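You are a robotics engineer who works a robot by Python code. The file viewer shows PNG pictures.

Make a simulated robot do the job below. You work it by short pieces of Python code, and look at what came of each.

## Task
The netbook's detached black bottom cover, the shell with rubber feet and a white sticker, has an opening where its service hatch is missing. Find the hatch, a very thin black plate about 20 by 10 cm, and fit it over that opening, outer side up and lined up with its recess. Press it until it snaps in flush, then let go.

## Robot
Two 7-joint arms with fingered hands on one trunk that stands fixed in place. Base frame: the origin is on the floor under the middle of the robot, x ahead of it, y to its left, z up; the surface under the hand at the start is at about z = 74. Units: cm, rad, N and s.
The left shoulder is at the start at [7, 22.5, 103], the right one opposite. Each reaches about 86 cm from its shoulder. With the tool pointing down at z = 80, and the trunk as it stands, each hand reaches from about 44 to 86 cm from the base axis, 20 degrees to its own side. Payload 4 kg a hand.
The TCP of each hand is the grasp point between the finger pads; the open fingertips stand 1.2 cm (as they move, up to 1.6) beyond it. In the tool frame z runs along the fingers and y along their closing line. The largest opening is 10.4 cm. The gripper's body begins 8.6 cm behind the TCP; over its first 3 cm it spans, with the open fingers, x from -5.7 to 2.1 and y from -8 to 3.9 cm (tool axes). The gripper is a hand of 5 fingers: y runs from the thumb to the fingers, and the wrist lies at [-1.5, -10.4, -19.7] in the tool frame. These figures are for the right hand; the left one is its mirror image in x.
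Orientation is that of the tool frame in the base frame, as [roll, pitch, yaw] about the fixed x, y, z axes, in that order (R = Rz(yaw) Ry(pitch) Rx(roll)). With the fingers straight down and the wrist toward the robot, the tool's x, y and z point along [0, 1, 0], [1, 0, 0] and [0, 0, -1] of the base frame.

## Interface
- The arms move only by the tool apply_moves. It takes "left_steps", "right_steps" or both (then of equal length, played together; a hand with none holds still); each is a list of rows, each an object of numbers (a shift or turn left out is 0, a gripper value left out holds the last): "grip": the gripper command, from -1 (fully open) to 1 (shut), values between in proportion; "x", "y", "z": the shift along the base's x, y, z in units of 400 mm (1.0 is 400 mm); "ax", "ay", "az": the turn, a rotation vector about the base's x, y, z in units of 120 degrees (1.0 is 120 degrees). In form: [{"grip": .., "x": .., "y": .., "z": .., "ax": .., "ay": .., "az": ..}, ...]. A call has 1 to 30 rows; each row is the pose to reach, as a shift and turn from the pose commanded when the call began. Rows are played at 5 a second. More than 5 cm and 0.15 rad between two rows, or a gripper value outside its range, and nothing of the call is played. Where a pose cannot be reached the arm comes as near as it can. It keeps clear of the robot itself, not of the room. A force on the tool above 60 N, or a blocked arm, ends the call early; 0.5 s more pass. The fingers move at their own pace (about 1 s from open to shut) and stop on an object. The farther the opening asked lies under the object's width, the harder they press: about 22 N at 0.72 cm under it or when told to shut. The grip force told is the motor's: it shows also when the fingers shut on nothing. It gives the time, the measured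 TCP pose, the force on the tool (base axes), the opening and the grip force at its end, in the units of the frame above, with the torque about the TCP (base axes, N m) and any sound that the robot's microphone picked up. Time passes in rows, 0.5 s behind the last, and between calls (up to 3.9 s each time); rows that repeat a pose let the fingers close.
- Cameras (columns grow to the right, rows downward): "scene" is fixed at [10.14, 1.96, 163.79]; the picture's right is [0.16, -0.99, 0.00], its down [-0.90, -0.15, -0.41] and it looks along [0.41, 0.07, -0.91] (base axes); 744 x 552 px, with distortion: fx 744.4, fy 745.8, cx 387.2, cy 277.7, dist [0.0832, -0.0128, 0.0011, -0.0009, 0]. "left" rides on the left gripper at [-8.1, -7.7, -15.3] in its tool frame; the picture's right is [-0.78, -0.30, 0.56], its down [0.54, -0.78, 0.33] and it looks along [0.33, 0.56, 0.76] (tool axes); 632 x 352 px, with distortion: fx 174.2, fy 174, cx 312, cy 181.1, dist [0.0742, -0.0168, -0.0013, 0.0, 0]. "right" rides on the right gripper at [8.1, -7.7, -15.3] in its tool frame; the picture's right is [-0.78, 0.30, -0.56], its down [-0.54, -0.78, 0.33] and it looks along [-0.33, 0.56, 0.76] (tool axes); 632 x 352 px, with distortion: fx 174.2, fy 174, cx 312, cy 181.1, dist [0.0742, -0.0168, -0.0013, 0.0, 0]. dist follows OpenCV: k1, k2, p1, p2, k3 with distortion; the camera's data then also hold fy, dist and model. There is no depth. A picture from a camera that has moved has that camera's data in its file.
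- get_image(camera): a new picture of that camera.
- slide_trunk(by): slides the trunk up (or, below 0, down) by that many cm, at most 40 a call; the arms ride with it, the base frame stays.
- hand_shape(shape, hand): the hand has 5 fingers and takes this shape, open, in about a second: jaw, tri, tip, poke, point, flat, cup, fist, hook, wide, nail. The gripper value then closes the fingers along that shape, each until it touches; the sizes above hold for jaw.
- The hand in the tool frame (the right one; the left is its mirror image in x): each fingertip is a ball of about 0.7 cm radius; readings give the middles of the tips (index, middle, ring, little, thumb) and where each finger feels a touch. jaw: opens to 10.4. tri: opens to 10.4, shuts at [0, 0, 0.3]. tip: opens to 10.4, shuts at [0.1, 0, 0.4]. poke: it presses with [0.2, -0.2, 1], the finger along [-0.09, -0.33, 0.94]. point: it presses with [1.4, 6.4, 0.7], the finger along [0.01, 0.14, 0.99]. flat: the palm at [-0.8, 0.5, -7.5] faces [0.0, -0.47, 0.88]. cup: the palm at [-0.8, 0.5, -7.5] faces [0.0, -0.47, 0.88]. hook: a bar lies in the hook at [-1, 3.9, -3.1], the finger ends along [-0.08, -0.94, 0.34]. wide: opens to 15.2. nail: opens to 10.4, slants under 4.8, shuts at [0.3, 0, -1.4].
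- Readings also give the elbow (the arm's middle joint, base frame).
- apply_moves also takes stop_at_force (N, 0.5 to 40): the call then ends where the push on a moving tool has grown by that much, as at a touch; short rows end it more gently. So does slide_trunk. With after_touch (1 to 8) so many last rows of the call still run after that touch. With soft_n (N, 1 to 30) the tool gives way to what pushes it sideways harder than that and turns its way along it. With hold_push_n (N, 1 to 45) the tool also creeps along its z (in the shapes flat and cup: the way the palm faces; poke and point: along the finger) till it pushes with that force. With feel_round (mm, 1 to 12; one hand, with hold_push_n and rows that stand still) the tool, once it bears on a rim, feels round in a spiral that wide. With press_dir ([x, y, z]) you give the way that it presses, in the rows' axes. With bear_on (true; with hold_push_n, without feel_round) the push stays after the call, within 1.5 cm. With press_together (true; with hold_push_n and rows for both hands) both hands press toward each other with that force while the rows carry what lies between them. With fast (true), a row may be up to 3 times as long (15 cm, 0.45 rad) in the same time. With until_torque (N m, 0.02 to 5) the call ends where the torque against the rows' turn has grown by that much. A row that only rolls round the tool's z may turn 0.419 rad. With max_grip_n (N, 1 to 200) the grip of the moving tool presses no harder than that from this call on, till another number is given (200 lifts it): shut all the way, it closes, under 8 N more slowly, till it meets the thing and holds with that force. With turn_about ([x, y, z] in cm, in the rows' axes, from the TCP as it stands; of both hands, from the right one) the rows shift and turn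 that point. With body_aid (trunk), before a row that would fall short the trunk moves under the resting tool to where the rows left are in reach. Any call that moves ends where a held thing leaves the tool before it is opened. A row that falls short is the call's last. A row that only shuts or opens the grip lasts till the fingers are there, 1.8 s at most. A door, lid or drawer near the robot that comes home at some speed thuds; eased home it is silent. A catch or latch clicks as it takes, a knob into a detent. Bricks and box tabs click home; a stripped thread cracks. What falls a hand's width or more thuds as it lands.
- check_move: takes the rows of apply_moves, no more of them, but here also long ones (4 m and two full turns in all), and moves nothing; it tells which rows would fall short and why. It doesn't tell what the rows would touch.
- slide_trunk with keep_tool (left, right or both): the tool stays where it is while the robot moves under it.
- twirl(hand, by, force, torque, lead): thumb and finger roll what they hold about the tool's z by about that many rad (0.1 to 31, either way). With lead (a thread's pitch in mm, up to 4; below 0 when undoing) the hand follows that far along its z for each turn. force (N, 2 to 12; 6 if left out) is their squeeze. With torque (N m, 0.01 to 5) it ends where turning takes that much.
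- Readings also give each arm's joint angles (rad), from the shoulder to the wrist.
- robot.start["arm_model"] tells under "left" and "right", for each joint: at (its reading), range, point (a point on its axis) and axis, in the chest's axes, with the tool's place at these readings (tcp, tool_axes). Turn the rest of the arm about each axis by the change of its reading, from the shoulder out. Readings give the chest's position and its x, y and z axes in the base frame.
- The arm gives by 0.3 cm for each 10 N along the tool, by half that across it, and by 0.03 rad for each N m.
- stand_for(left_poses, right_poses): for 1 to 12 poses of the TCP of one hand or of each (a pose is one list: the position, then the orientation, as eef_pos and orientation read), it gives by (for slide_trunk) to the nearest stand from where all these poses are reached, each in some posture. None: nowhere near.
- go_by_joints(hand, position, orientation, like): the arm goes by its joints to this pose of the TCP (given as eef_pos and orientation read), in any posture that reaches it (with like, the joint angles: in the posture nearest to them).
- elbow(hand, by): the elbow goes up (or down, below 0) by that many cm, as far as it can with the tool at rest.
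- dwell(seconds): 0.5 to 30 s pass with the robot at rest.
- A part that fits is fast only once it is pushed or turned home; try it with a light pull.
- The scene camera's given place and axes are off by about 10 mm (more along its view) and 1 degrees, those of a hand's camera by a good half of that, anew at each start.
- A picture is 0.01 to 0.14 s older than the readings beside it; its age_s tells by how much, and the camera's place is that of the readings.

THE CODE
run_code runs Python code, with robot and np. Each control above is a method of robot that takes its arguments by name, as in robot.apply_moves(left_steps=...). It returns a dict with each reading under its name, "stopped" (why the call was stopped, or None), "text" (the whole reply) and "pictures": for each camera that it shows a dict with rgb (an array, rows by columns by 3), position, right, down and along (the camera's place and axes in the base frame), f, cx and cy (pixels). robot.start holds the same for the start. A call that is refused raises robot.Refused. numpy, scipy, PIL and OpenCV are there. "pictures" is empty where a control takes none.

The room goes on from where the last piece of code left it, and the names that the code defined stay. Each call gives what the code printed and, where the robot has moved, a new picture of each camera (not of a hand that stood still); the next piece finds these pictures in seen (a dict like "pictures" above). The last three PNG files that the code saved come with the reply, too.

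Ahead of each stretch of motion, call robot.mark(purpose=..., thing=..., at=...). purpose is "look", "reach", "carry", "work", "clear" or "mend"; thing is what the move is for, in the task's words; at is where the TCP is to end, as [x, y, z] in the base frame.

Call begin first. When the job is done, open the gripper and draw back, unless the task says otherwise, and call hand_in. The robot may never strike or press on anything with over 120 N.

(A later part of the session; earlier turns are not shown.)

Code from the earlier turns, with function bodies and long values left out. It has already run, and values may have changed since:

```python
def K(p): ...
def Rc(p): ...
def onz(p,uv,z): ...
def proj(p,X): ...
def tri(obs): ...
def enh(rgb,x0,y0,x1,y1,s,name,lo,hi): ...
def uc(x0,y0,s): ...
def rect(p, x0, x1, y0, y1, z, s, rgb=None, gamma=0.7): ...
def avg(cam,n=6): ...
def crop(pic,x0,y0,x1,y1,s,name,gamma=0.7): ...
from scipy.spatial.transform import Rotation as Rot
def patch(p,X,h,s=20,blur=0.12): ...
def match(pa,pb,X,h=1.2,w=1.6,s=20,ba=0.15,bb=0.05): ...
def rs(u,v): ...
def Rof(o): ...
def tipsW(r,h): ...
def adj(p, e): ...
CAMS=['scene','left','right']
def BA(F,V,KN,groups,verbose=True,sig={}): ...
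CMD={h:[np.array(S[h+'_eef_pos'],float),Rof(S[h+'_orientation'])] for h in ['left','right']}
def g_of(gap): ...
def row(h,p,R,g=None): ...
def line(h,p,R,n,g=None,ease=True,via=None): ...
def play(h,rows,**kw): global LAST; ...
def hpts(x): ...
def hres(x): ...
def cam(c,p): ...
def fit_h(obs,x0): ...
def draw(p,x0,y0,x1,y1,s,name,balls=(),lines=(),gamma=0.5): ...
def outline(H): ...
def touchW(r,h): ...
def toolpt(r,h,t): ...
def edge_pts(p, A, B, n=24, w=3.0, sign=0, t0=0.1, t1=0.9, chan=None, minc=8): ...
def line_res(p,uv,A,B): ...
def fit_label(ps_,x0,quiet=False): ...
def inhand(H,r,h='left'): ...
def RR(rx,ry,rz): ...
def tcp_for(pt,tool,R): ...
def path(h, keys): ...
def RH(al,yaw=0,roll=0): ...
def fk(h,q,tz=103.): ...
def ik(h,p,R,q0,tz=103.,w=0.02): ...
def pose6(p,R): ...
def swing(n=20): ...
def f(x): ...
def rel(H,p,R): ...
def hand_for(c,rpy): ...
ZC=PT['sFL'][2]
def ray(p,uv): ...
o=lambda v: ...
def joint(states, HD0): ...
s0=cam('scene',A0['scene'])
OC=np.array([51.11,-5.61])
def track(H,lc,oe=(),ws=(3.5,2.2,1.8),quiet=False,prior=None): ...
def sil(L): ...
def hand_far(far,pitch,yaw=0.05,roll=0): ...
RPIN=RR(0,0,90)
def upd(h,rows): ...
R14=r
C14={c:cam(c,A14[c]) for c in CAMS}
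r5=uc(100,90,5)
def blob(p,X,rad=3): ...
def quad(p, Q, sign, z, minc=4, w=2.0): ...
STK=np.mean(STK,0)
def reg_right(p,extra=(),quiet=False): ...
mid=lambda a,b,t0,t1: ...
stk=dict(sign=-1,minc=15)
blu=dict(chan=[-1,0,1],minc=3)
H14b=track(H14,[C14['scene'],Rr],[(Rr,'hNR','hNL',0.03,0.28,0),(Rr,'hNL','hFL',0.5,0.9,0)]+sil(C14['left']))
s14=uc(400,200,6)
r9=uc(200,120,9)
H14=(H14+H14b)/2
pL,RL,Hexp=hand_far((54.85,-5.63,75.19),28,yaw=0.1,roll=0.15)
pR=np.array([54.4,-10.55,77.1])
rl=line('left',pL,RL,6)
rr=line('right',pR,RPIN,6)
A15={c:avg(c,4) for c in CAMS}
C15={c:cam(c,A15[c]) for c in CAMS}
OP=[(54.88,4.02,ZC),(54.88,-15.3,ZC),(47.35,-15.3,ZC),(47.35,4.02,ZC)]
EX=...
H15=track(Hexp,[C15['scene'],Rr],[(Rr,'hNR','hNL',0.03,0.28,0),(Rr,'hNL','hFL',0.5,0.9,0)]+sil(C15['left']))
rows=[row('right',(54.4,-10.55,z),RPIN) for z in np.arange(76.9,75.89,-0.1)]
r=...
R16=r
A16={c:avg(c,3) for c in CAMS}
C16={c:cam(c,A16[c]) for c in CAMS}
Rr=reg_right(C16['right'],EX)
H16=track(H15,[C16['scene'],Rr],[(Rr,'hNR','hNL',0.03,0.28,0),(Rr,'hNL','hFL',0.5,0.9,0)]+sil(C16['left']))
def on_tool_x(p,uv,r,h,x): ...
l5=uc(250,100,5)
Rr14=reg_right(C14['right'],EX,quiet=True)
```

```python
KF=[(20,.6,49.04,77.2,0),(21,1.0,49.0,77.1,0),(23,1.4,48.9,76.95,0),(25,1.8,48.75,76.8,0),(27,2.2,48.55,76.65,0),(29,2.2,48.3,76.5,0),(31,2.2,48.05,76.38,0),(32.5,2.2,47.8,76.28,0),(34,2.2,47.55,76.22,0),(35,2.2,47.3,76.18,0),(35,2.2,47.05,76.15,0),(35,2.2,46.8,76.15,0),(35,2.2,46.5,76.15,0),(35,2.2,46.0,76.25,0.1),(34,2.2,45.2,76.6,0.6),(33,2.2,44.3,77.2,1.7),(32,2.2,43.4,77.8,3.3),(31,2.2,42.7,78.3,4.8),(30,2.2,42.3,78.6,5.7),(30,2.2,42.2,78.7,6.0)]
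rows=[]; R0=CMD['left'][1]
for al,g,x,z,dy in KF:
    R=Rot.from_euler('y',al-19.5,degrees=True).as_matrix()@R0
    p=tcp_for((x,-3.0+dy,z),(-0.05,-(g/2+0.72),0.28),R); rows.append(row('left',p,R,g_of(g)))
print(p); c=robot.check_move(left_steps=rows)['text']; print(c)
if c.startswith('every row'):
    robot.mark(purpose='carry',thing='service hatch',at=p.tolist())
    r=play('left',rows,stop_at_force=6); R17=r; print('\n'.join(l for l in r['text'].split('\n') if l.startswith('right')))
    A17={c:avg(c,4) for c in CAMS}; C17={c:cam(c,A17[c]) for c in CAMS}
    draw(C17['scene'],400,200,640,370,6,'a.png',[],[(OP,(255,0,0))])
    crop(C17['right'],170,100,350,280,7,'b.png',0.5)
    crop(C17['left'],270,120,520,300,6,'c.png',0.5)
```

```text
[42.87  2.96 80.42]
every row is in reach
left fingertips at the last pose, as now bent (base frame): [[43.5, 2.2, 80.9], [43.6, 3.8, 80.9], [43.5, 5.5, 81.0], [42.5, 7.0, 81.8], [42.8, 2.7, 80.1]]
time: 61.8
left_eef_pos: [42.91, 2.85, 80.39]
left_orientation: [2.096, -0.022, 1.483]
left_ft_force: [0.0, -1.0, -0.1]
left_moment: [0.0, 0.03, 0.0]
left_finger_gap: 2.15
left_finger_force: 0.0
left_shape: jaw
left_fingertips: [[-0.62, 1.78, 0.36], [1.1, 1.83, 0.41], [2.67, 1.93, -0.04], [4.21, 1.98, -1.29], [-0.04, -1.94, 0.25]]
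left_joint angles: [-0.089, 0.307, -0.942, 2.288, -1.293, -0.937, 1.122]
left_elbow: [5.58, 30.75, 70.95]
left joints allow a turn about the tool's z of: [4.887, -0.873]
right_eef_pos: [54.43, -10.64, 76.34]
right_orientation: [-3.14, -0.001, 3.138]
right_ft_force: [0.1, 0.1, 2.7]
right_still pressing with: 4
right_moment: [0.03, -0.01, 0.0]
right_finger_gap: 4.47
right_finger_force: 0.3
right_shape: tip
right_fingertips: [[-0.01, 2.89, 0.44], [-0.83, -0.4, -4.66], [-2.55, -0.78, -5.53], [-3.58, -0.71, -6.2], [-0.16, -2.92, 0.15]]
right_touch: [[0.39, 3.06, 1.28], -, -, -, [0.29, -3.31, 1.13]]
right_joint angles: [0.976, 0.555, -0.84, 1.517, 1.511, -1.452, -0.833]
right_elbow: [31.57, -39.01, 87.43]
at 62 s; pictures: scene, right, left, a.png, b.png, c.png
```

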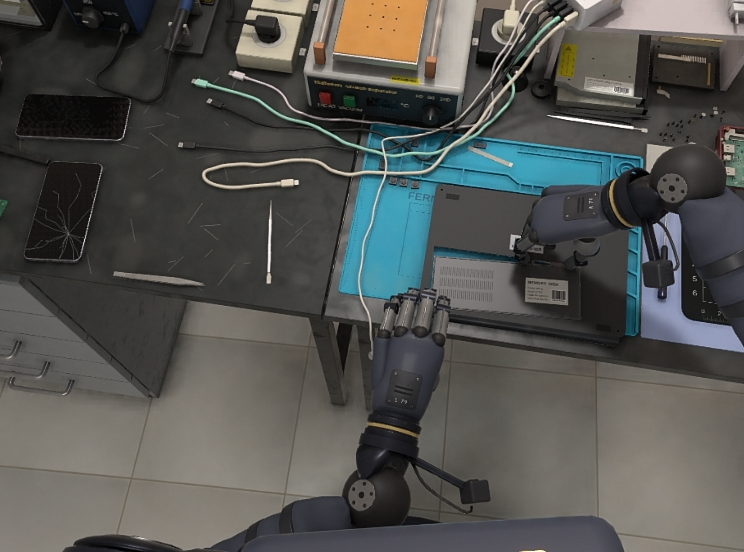

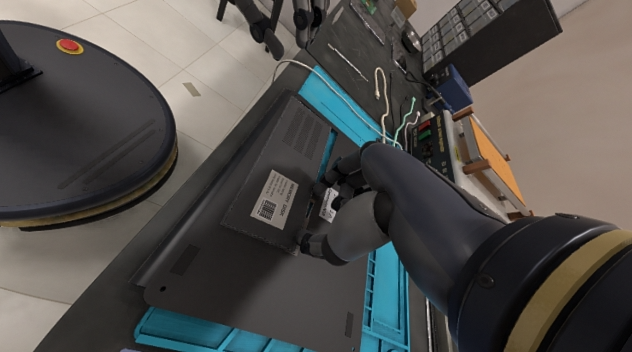

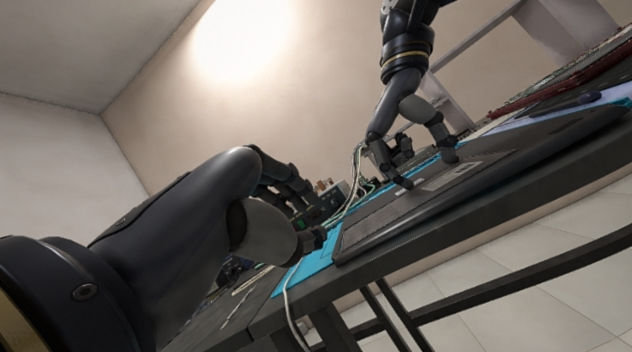

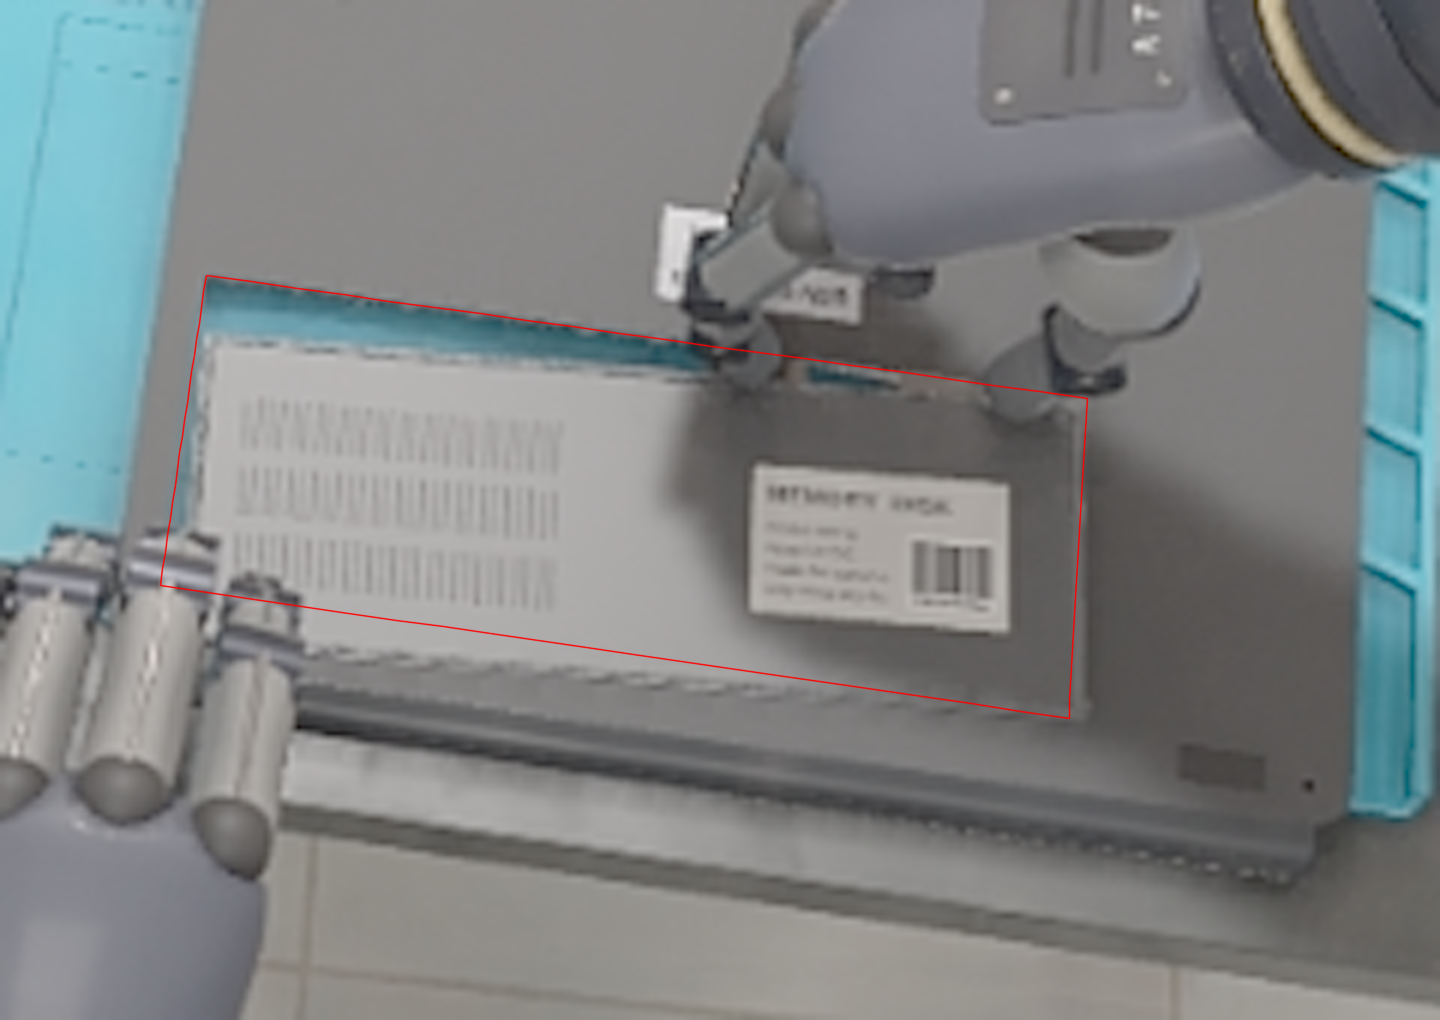

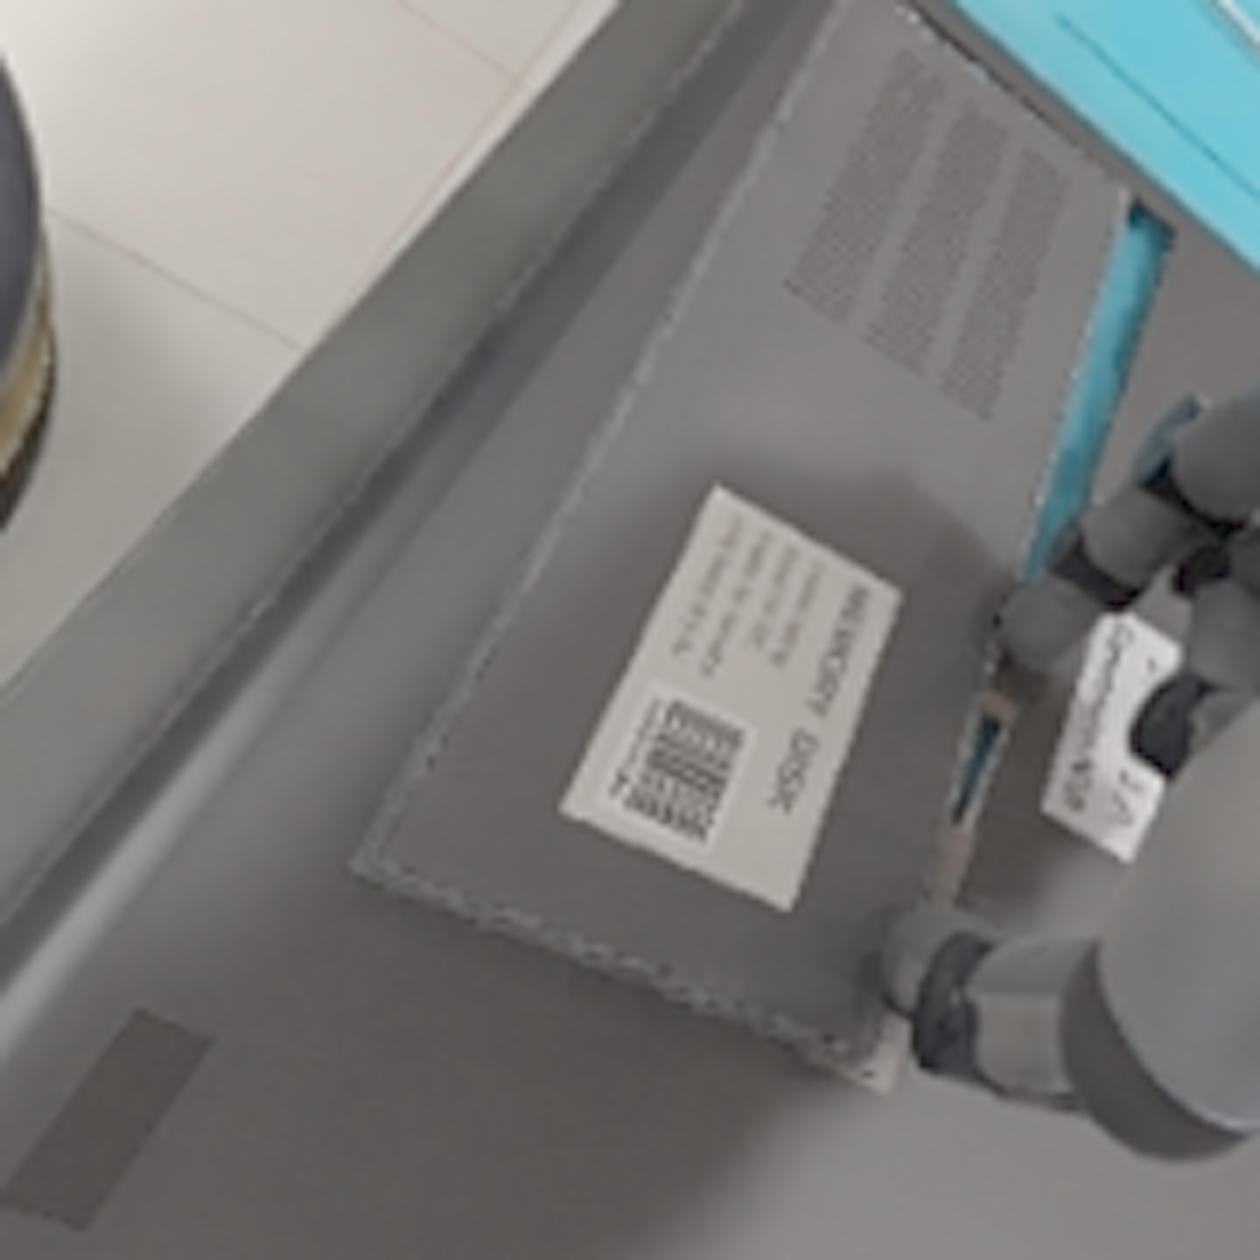

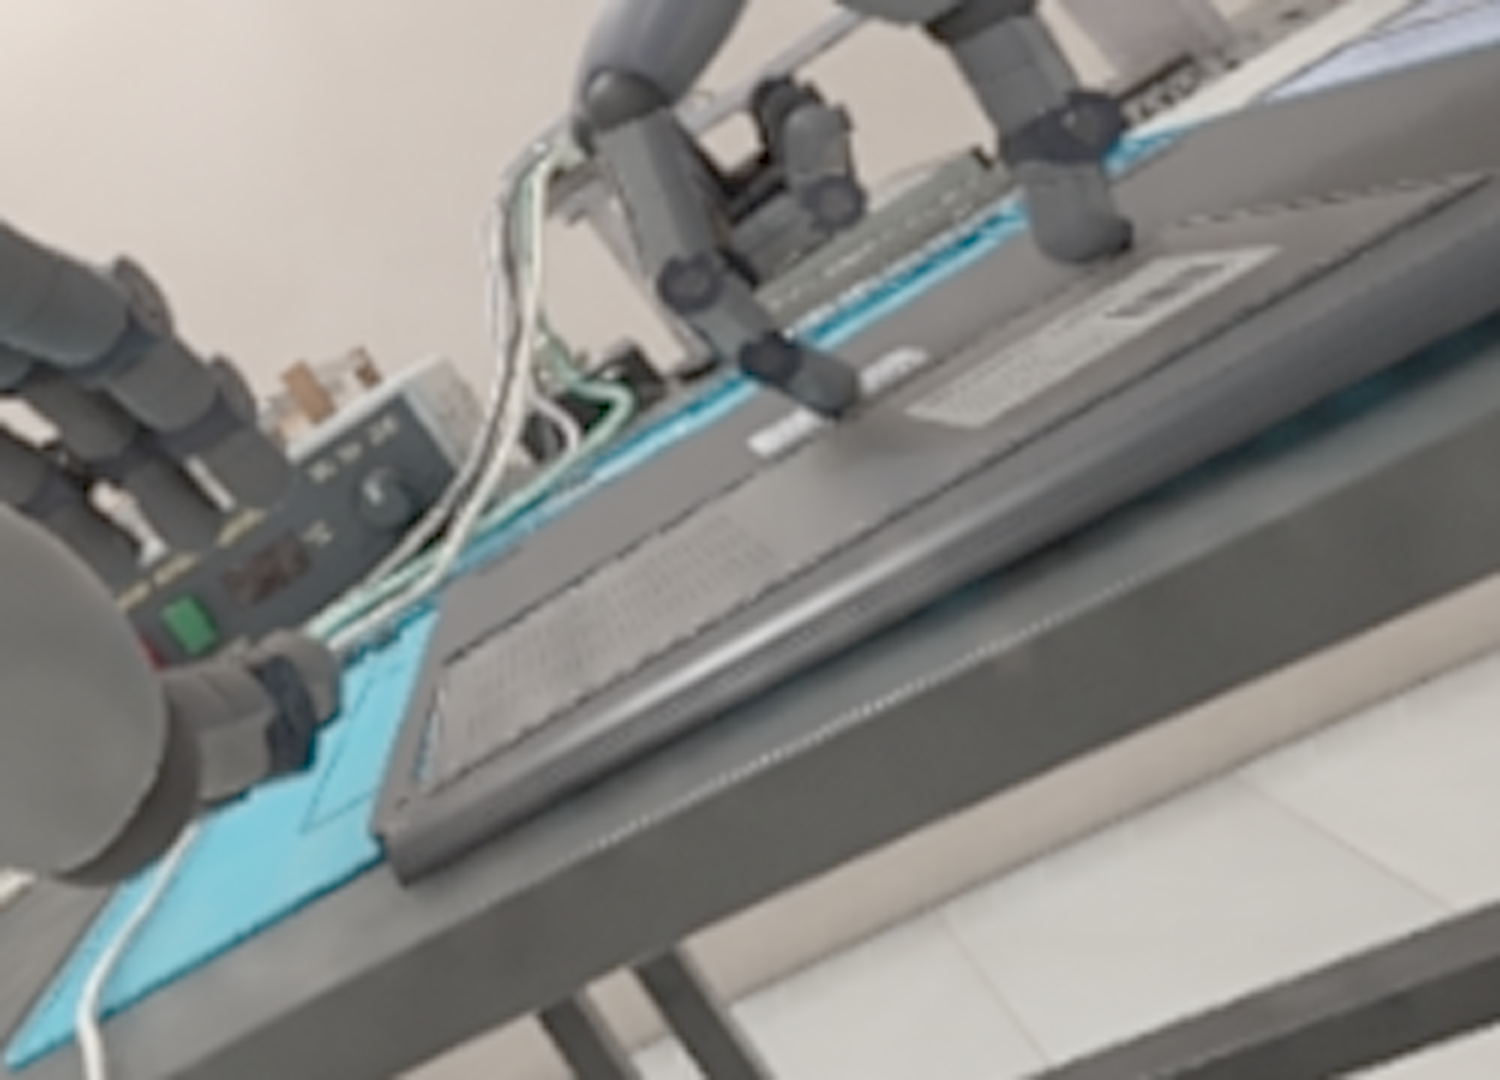

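```python
def Tc(c,X):
    X=np.array(X,float); R=Rot.from_euler('z',c[2],degrees=True).as_matrix(); o=np.r_[OC,0]
    return (X-o)@R.T+o+[c[0],c[1],0]
OC=np.array([51.115,-5.64])
def cover_pose(p,ref=s0,c0=(0,0,0),quiet=False,excl=()):
    # shift of the cover against the start picture, by patches of the scene camera
    P_=dict(sFL=(63.0,3.0),sFR=(63.0,-19.2),sNL=(46.8,3.3),sNR=(46.7,-19.3),kL=(57.1,-6.0),kR=(56.6,-9.6),cFL=(63.8,4.4),cNR=(46.3,-20.8),cFR=(63.9,-20.7),eL=(58,4.9))
    A_=[];b_=[];log={}
    for k,(x,y) in P_.items():
        if k in excl or k=='eL': continue
        X=np.array([x,y,ZC]); h=1.3 if k[0]=='s' else 0.7
        if k[0]=='c': continue
        uv,mx=match(ref,p,X,h=h,w=0.8,s=30,ba=0.04,bb=0.04)
        if mx<0.85: continue
        d=onz(p,[uv],ZC)[0]-X; log[k]=(d[:2].round(3).tolist(),round(mx,2))
        A_+=[[1,0,-np.radians(y-OC[1])],[0,1,np.radians(x-OC[0])]]; b_+=[d[0],d[1]]
    c=np.linalg.lstsq(np.array(A_),np.array(b_),rcond=None)[0]
    if not quiet: print('cover shift',c.round(3),log)
    return c
c17=cover_pose(C17['scene'])
flat=lambda x:np.array([(x[3])/.3,x[4]/.3,(x[2]-75.25)/.05])
o17=dict(lFL=s14(755,462),lFR=s14(1010,484),lNR=s14(1009,634),lNL=s14(748,610),hFL=s14(205,330),hNR=s14(1092,720))
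H17=fit_h([(C17['scene'],o17)],np.array([50.4,-5.8,75.25,0,0,4]))
H17[2:5]=[75.25,0,0]
H17=track(H17,[C17['scene']],[(C17['scene'],'hFL','hFR',0.03,0.5,0)],prior=flat)
H17r=track(H17,[C17['right']],[(C17['right'],'hFL','hFR',0.03,0.45,0)],prior=flat)
H17a=track(H17,[C17['scene'],C17['right']],[(C17['scene'],'hFL','hFR',0.03,0.5,0)])
draw(C17['scene'],400,200,640,370,6,'a.png',[(T,.6,(255,255,0)) for T in tipsW(R17,'right')[[0,4]]],[(Tc(c17,OP),(255,0,0)),(outline(H17),(0,255,0))])
print(touchW(R17,'right'))
```

```text
cover shift [ 0.01  0.02 -0.1 ] {'sFL': ([0.02, -0.01], 0.99), 'sNR': ([-0.008, 0.037], 0.94)}
pose [50.3  -5.85 75.37 -1.84 -0.26  2.75] sd [0.15 0.06 0.34 1.01 1.28 0.46] cost 2.1
pose [50.34 -5.87 75.23 -0.64  0.42  3.49] [('lFL', 14, 0.06), ('lFR', 14, 0.0), ('lNR', 14, 0.04), ('lNL', 14, 0.02), ('hFL', 14, 0.24)]
{'hFL': array([53.46,  3.91, 75.1 ]), 'hFR': array([ 54.63, -15.19,  75.31]), 'hNR': array([ 47.21, -15.64,  75.37]), 'hNL': array([46.04,  3.45, 75.15])}
pose [50.31 -5.79 75.32 -0.42  0.28  3.71] [('lFL', 14, -0.01), ('lFR', 14, -0.01), ('lNR', 14, 0.01), ('lNL', 14, -0.01), ('hFL', 14, 0.05)]
{'hFL': array([53.4 ,  4.  , 75.23]), 'hFR': array([ 54.64, -15.1 ,  75.37]), 'hNR': array([ 47.22, -15.58,  75.41]), 'hNL': array([45.98,  3.52, 75.27])}
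pose [50.29 -5.83 75.36 -0.98  0.5   3.55] [('lFL', 14, 0.28), ('lFR', 14, 0.0), ('lNR', 14, -0.16), ('lNL', 14, 0.14), ('lFL', 14, -0.06), ('lFR', 14, 0.07), ('lNR', 14, 0.22), ('lNL', 14, -0.02), ('hFL', 14, 0.39)]
{'hFL': array([53.4 ,  3.94, 75.17]), 'hFR': array([ 54.59, -15.15,  75.49]), 'hNR': array([ 47.17, -15.61,  75.56]), 'hNL': array([45.98,  3.48, 75.23])}
[array([54.05, -7.58, 75.06]), array([ 54.13, -13.95,  75.22])]
at 62 s; pictures: a.png
```

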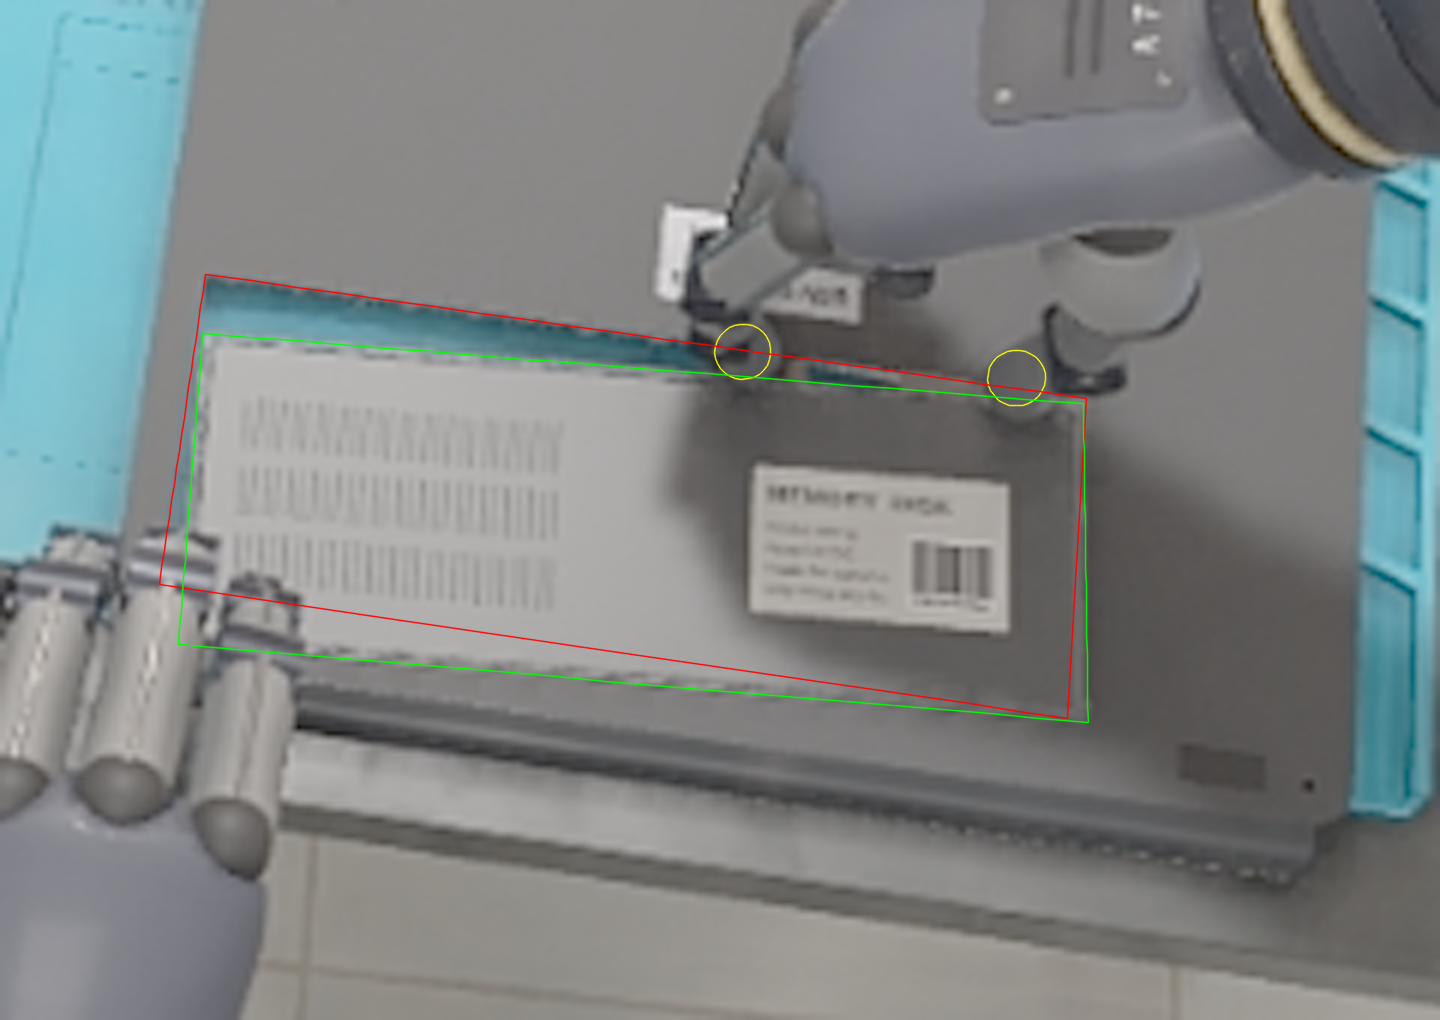

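```python
A17['left']=avg('left',10); C17['left']=cam('left',A17['left'])
crop(C17['left'],325,185,425,275,14,'a.png',0.5)
crop(C17['left'],410,125,560,205,10,'b.png',0.5)
crop(C17['right'],270,85,360,175,14,'c.png',0.5)
```

```text
at 62 s; pictures: a.png, b.png, c.png
```

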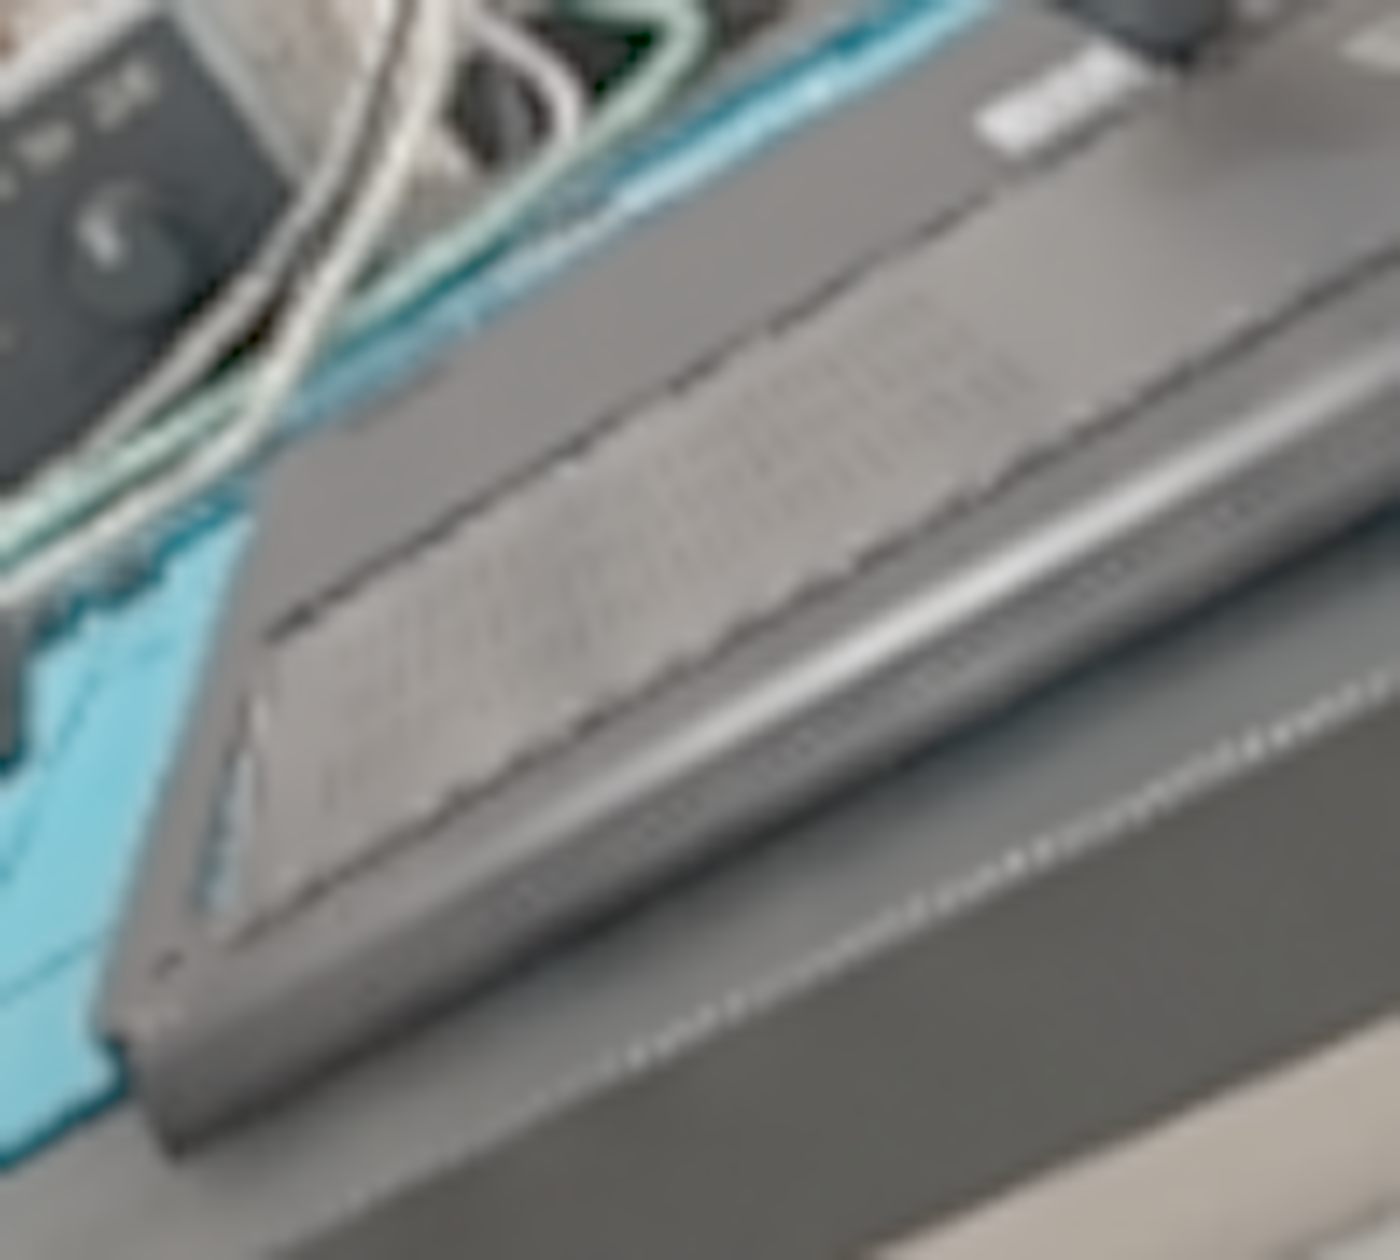

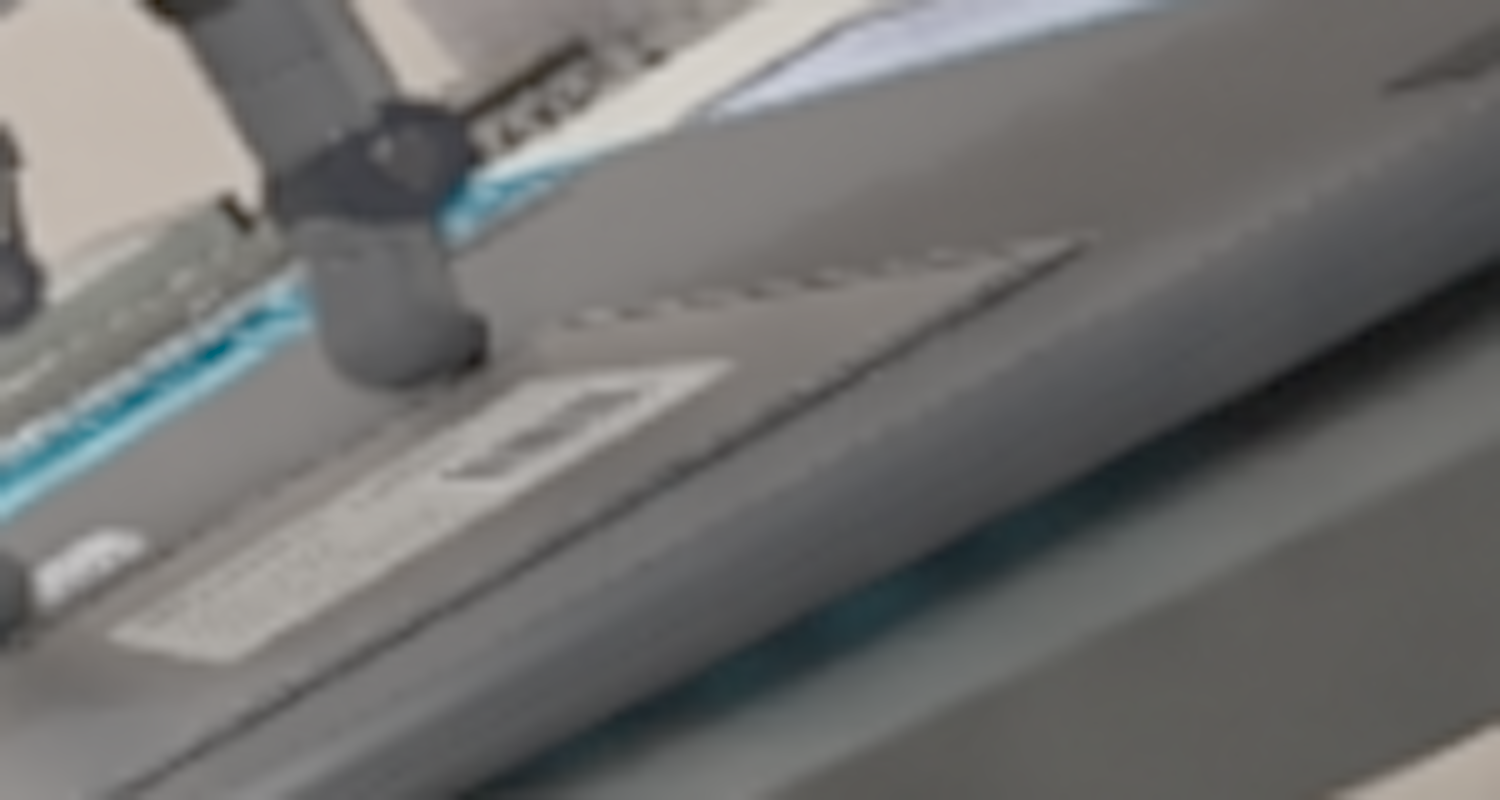

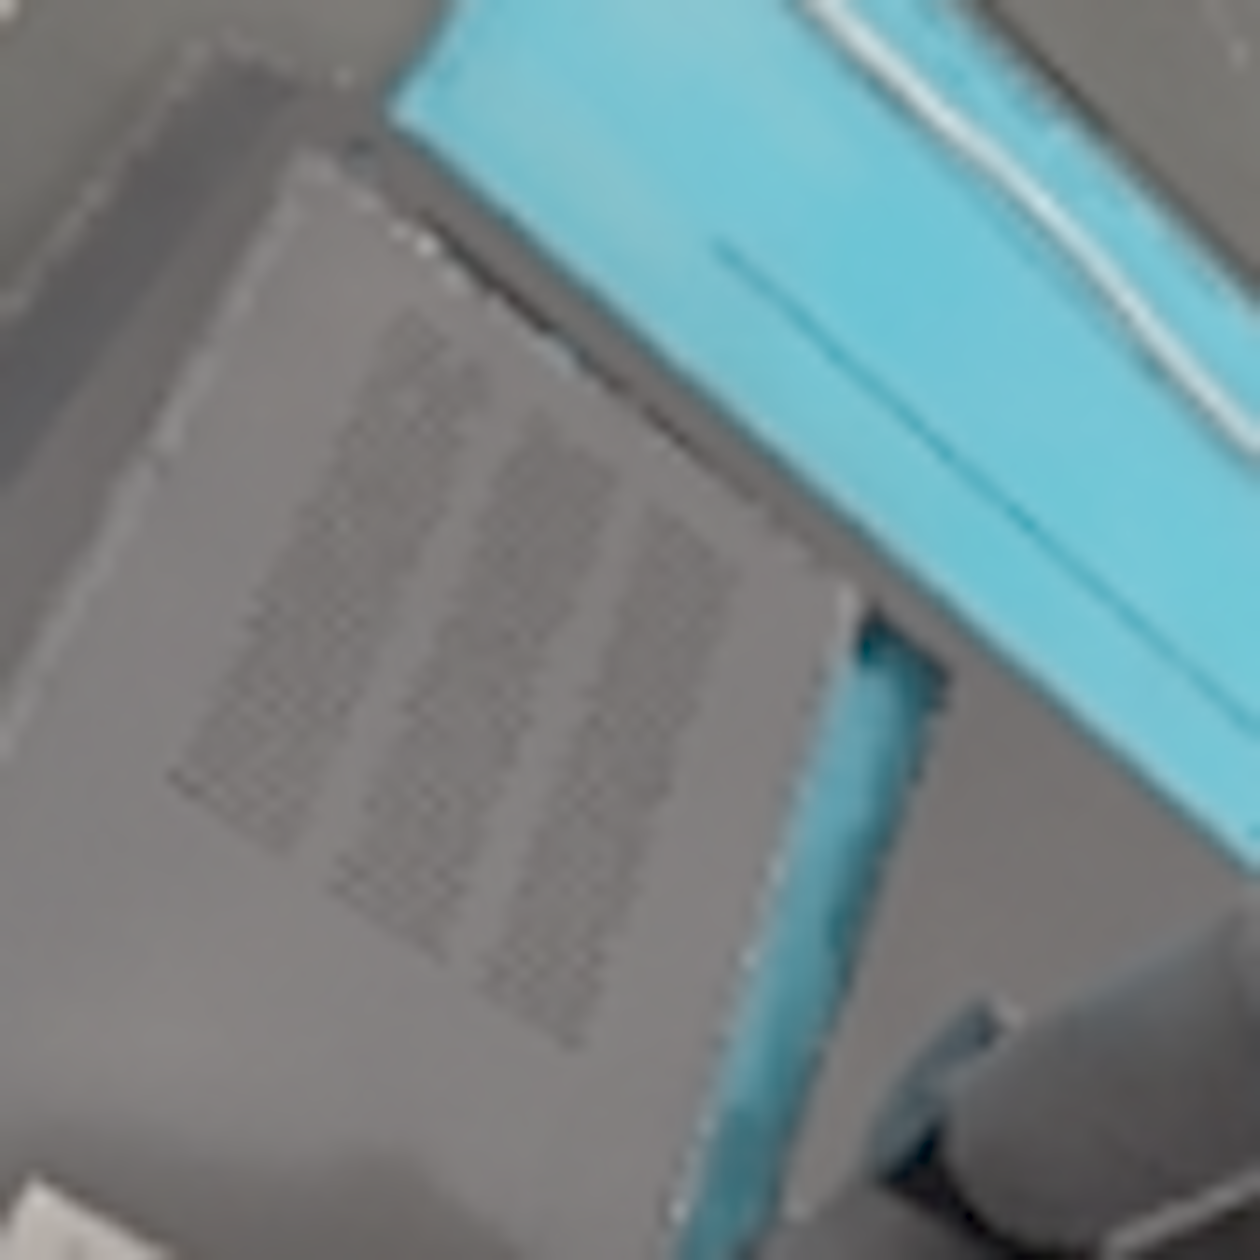

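```python
CMD['right']=[np.array([54.4,-10.62,76.3]),RPIN]
Hc=np.array([50.32,-5.83]); hy=3.6; tgt=OC+c17[:2]; ty=0.0
def hpt(c,yaw,s): return np.array([c[0]-s*np.sin(np.radians(yaw)),c[1]+s*np.cos(np.radians(yaw))])
pa=hpt(Hc,hy,-2.3); Ra=RR(0,0,90+hy); pb=hpt(tgt,ty,-2.3); Rb=RR(0,0,90+ty); print(pa,pb)
robot.mark(purpose='mend',thing='service hatch',at=[*pb,76.35])
rows=path('right',[(2,(54.1,-10.4,77.3),RPIN,None,False),(2,(52.3,-9.3,77.6),RR(0,0,92),6.8,False),(2,(*pa,77.2),Ra,8.8,False),(2,(*pa,76.7),Ra,None,False),(8,(*pa,75.9),Ra,None,False)])
r=play('right',rows,stop_at_force=2); R18a=r
if r['stopped']:
    z=r['right_eef_pos'][2]; CMD['right']=[np.array([*pa,z]),Ra]
    rows=path('right',[(2,(*pa,z),Ra,None,False),(7,(*pb,z),Rb,None,True),(1,(*pb,z),Rb,None,False)])
    r=play('right',rows,hold_push_n=3); CMD['right']=[np.array([*pb,r['right_eef_pos'][2]]),Rb]
R18=r
A18={c:avg(c,4) for c in CAMS}; C18={c:cam(c,A18[c]) for c in CAMS}
c18=cover_pose(C18['scene'])
draw(C18['scene'],400,200,640,370,6,'a.png',[],[(Tc(c18,OP),(255,0,0))])
crop(C18['right'],190,110,390,310,6,'b.png',0.5)
crop(C18['left'],300,120,550,300,6,'c.png',0.5)
```

```text
[50.46 -8.13] [51.13 -7.92]
time: 66.2
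right_eef_pos: [50.49, -8.18, 76.24]
right_orientation: [-3.14, 0.003, -3.076]
right_ft_force: [0.2, 0.5, 0.0]
right_moment: [-0.03, 0.04, -0.04]
right_finger_gap: 8.86
right_finger_force: 0.1
right_shape: tip
right_fingertips: [[-0.1, 5.11, 0.42], [-0.83, -0.4, -4.66], [-2.55, -0.78, -5.53], [-3.58, -0.71, -6.2], [0.01, -5.18, 0.33]]
right_touch: [-, -, -, -, [-0.05, -5.25, 1.02]]
right_joint angles: [0.935, 0.559, -0.855, 1.66, 1.497, -1.449, -0.771]
right_elbow: [30.99, -38.74, 86.68]
right joints allow a turn about the tool's z of: [3.316, -2.443]
stopped in row 15 (right hand): the force on the tool changed by as much as was asked; the commanded pose now lies on the row's line, as far along as the tool got
time: 68.5
right_eef_pos: [50.98, -7.99, 76.15]
right_orientation: [-3.138, 0.003, -3.139]
right_ft_force: [-0.1, -0.8, 3.7]
right_moment: [-0.17, 0.07, -0.04]
right_finger_gap: 8.84
right_finger_force: 0.1
right_shape: tip
right_fingertips: [[-0.1, 5.11, 0.42], [-0.83, -0.4, -4.66], [-2.55, -0.78, -5.53], [-3.58, -0.71, -6.2], [0.01, -5.18, 0.33]]
right_touch: [-, -, -, -, [0.16, -5.61, 1.04]]
right_joint angles: [0.934, 0.555, -0.857, 1.658, 1.466, -1.428, -0.714]
right_elbow: [31.03, -38.75, 86.78]
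right joints allow a turn about the tool's z of: [1.92, -2.443]
cover shift [ 0.24 -0.65  2.1 ] {'sFL': ([0.063, -0.007], 0.98), 'kL': ([0.12, -0.637], 0.86)}
at 68 s; pictures: scene, right, a.png, b.png, c.png
```

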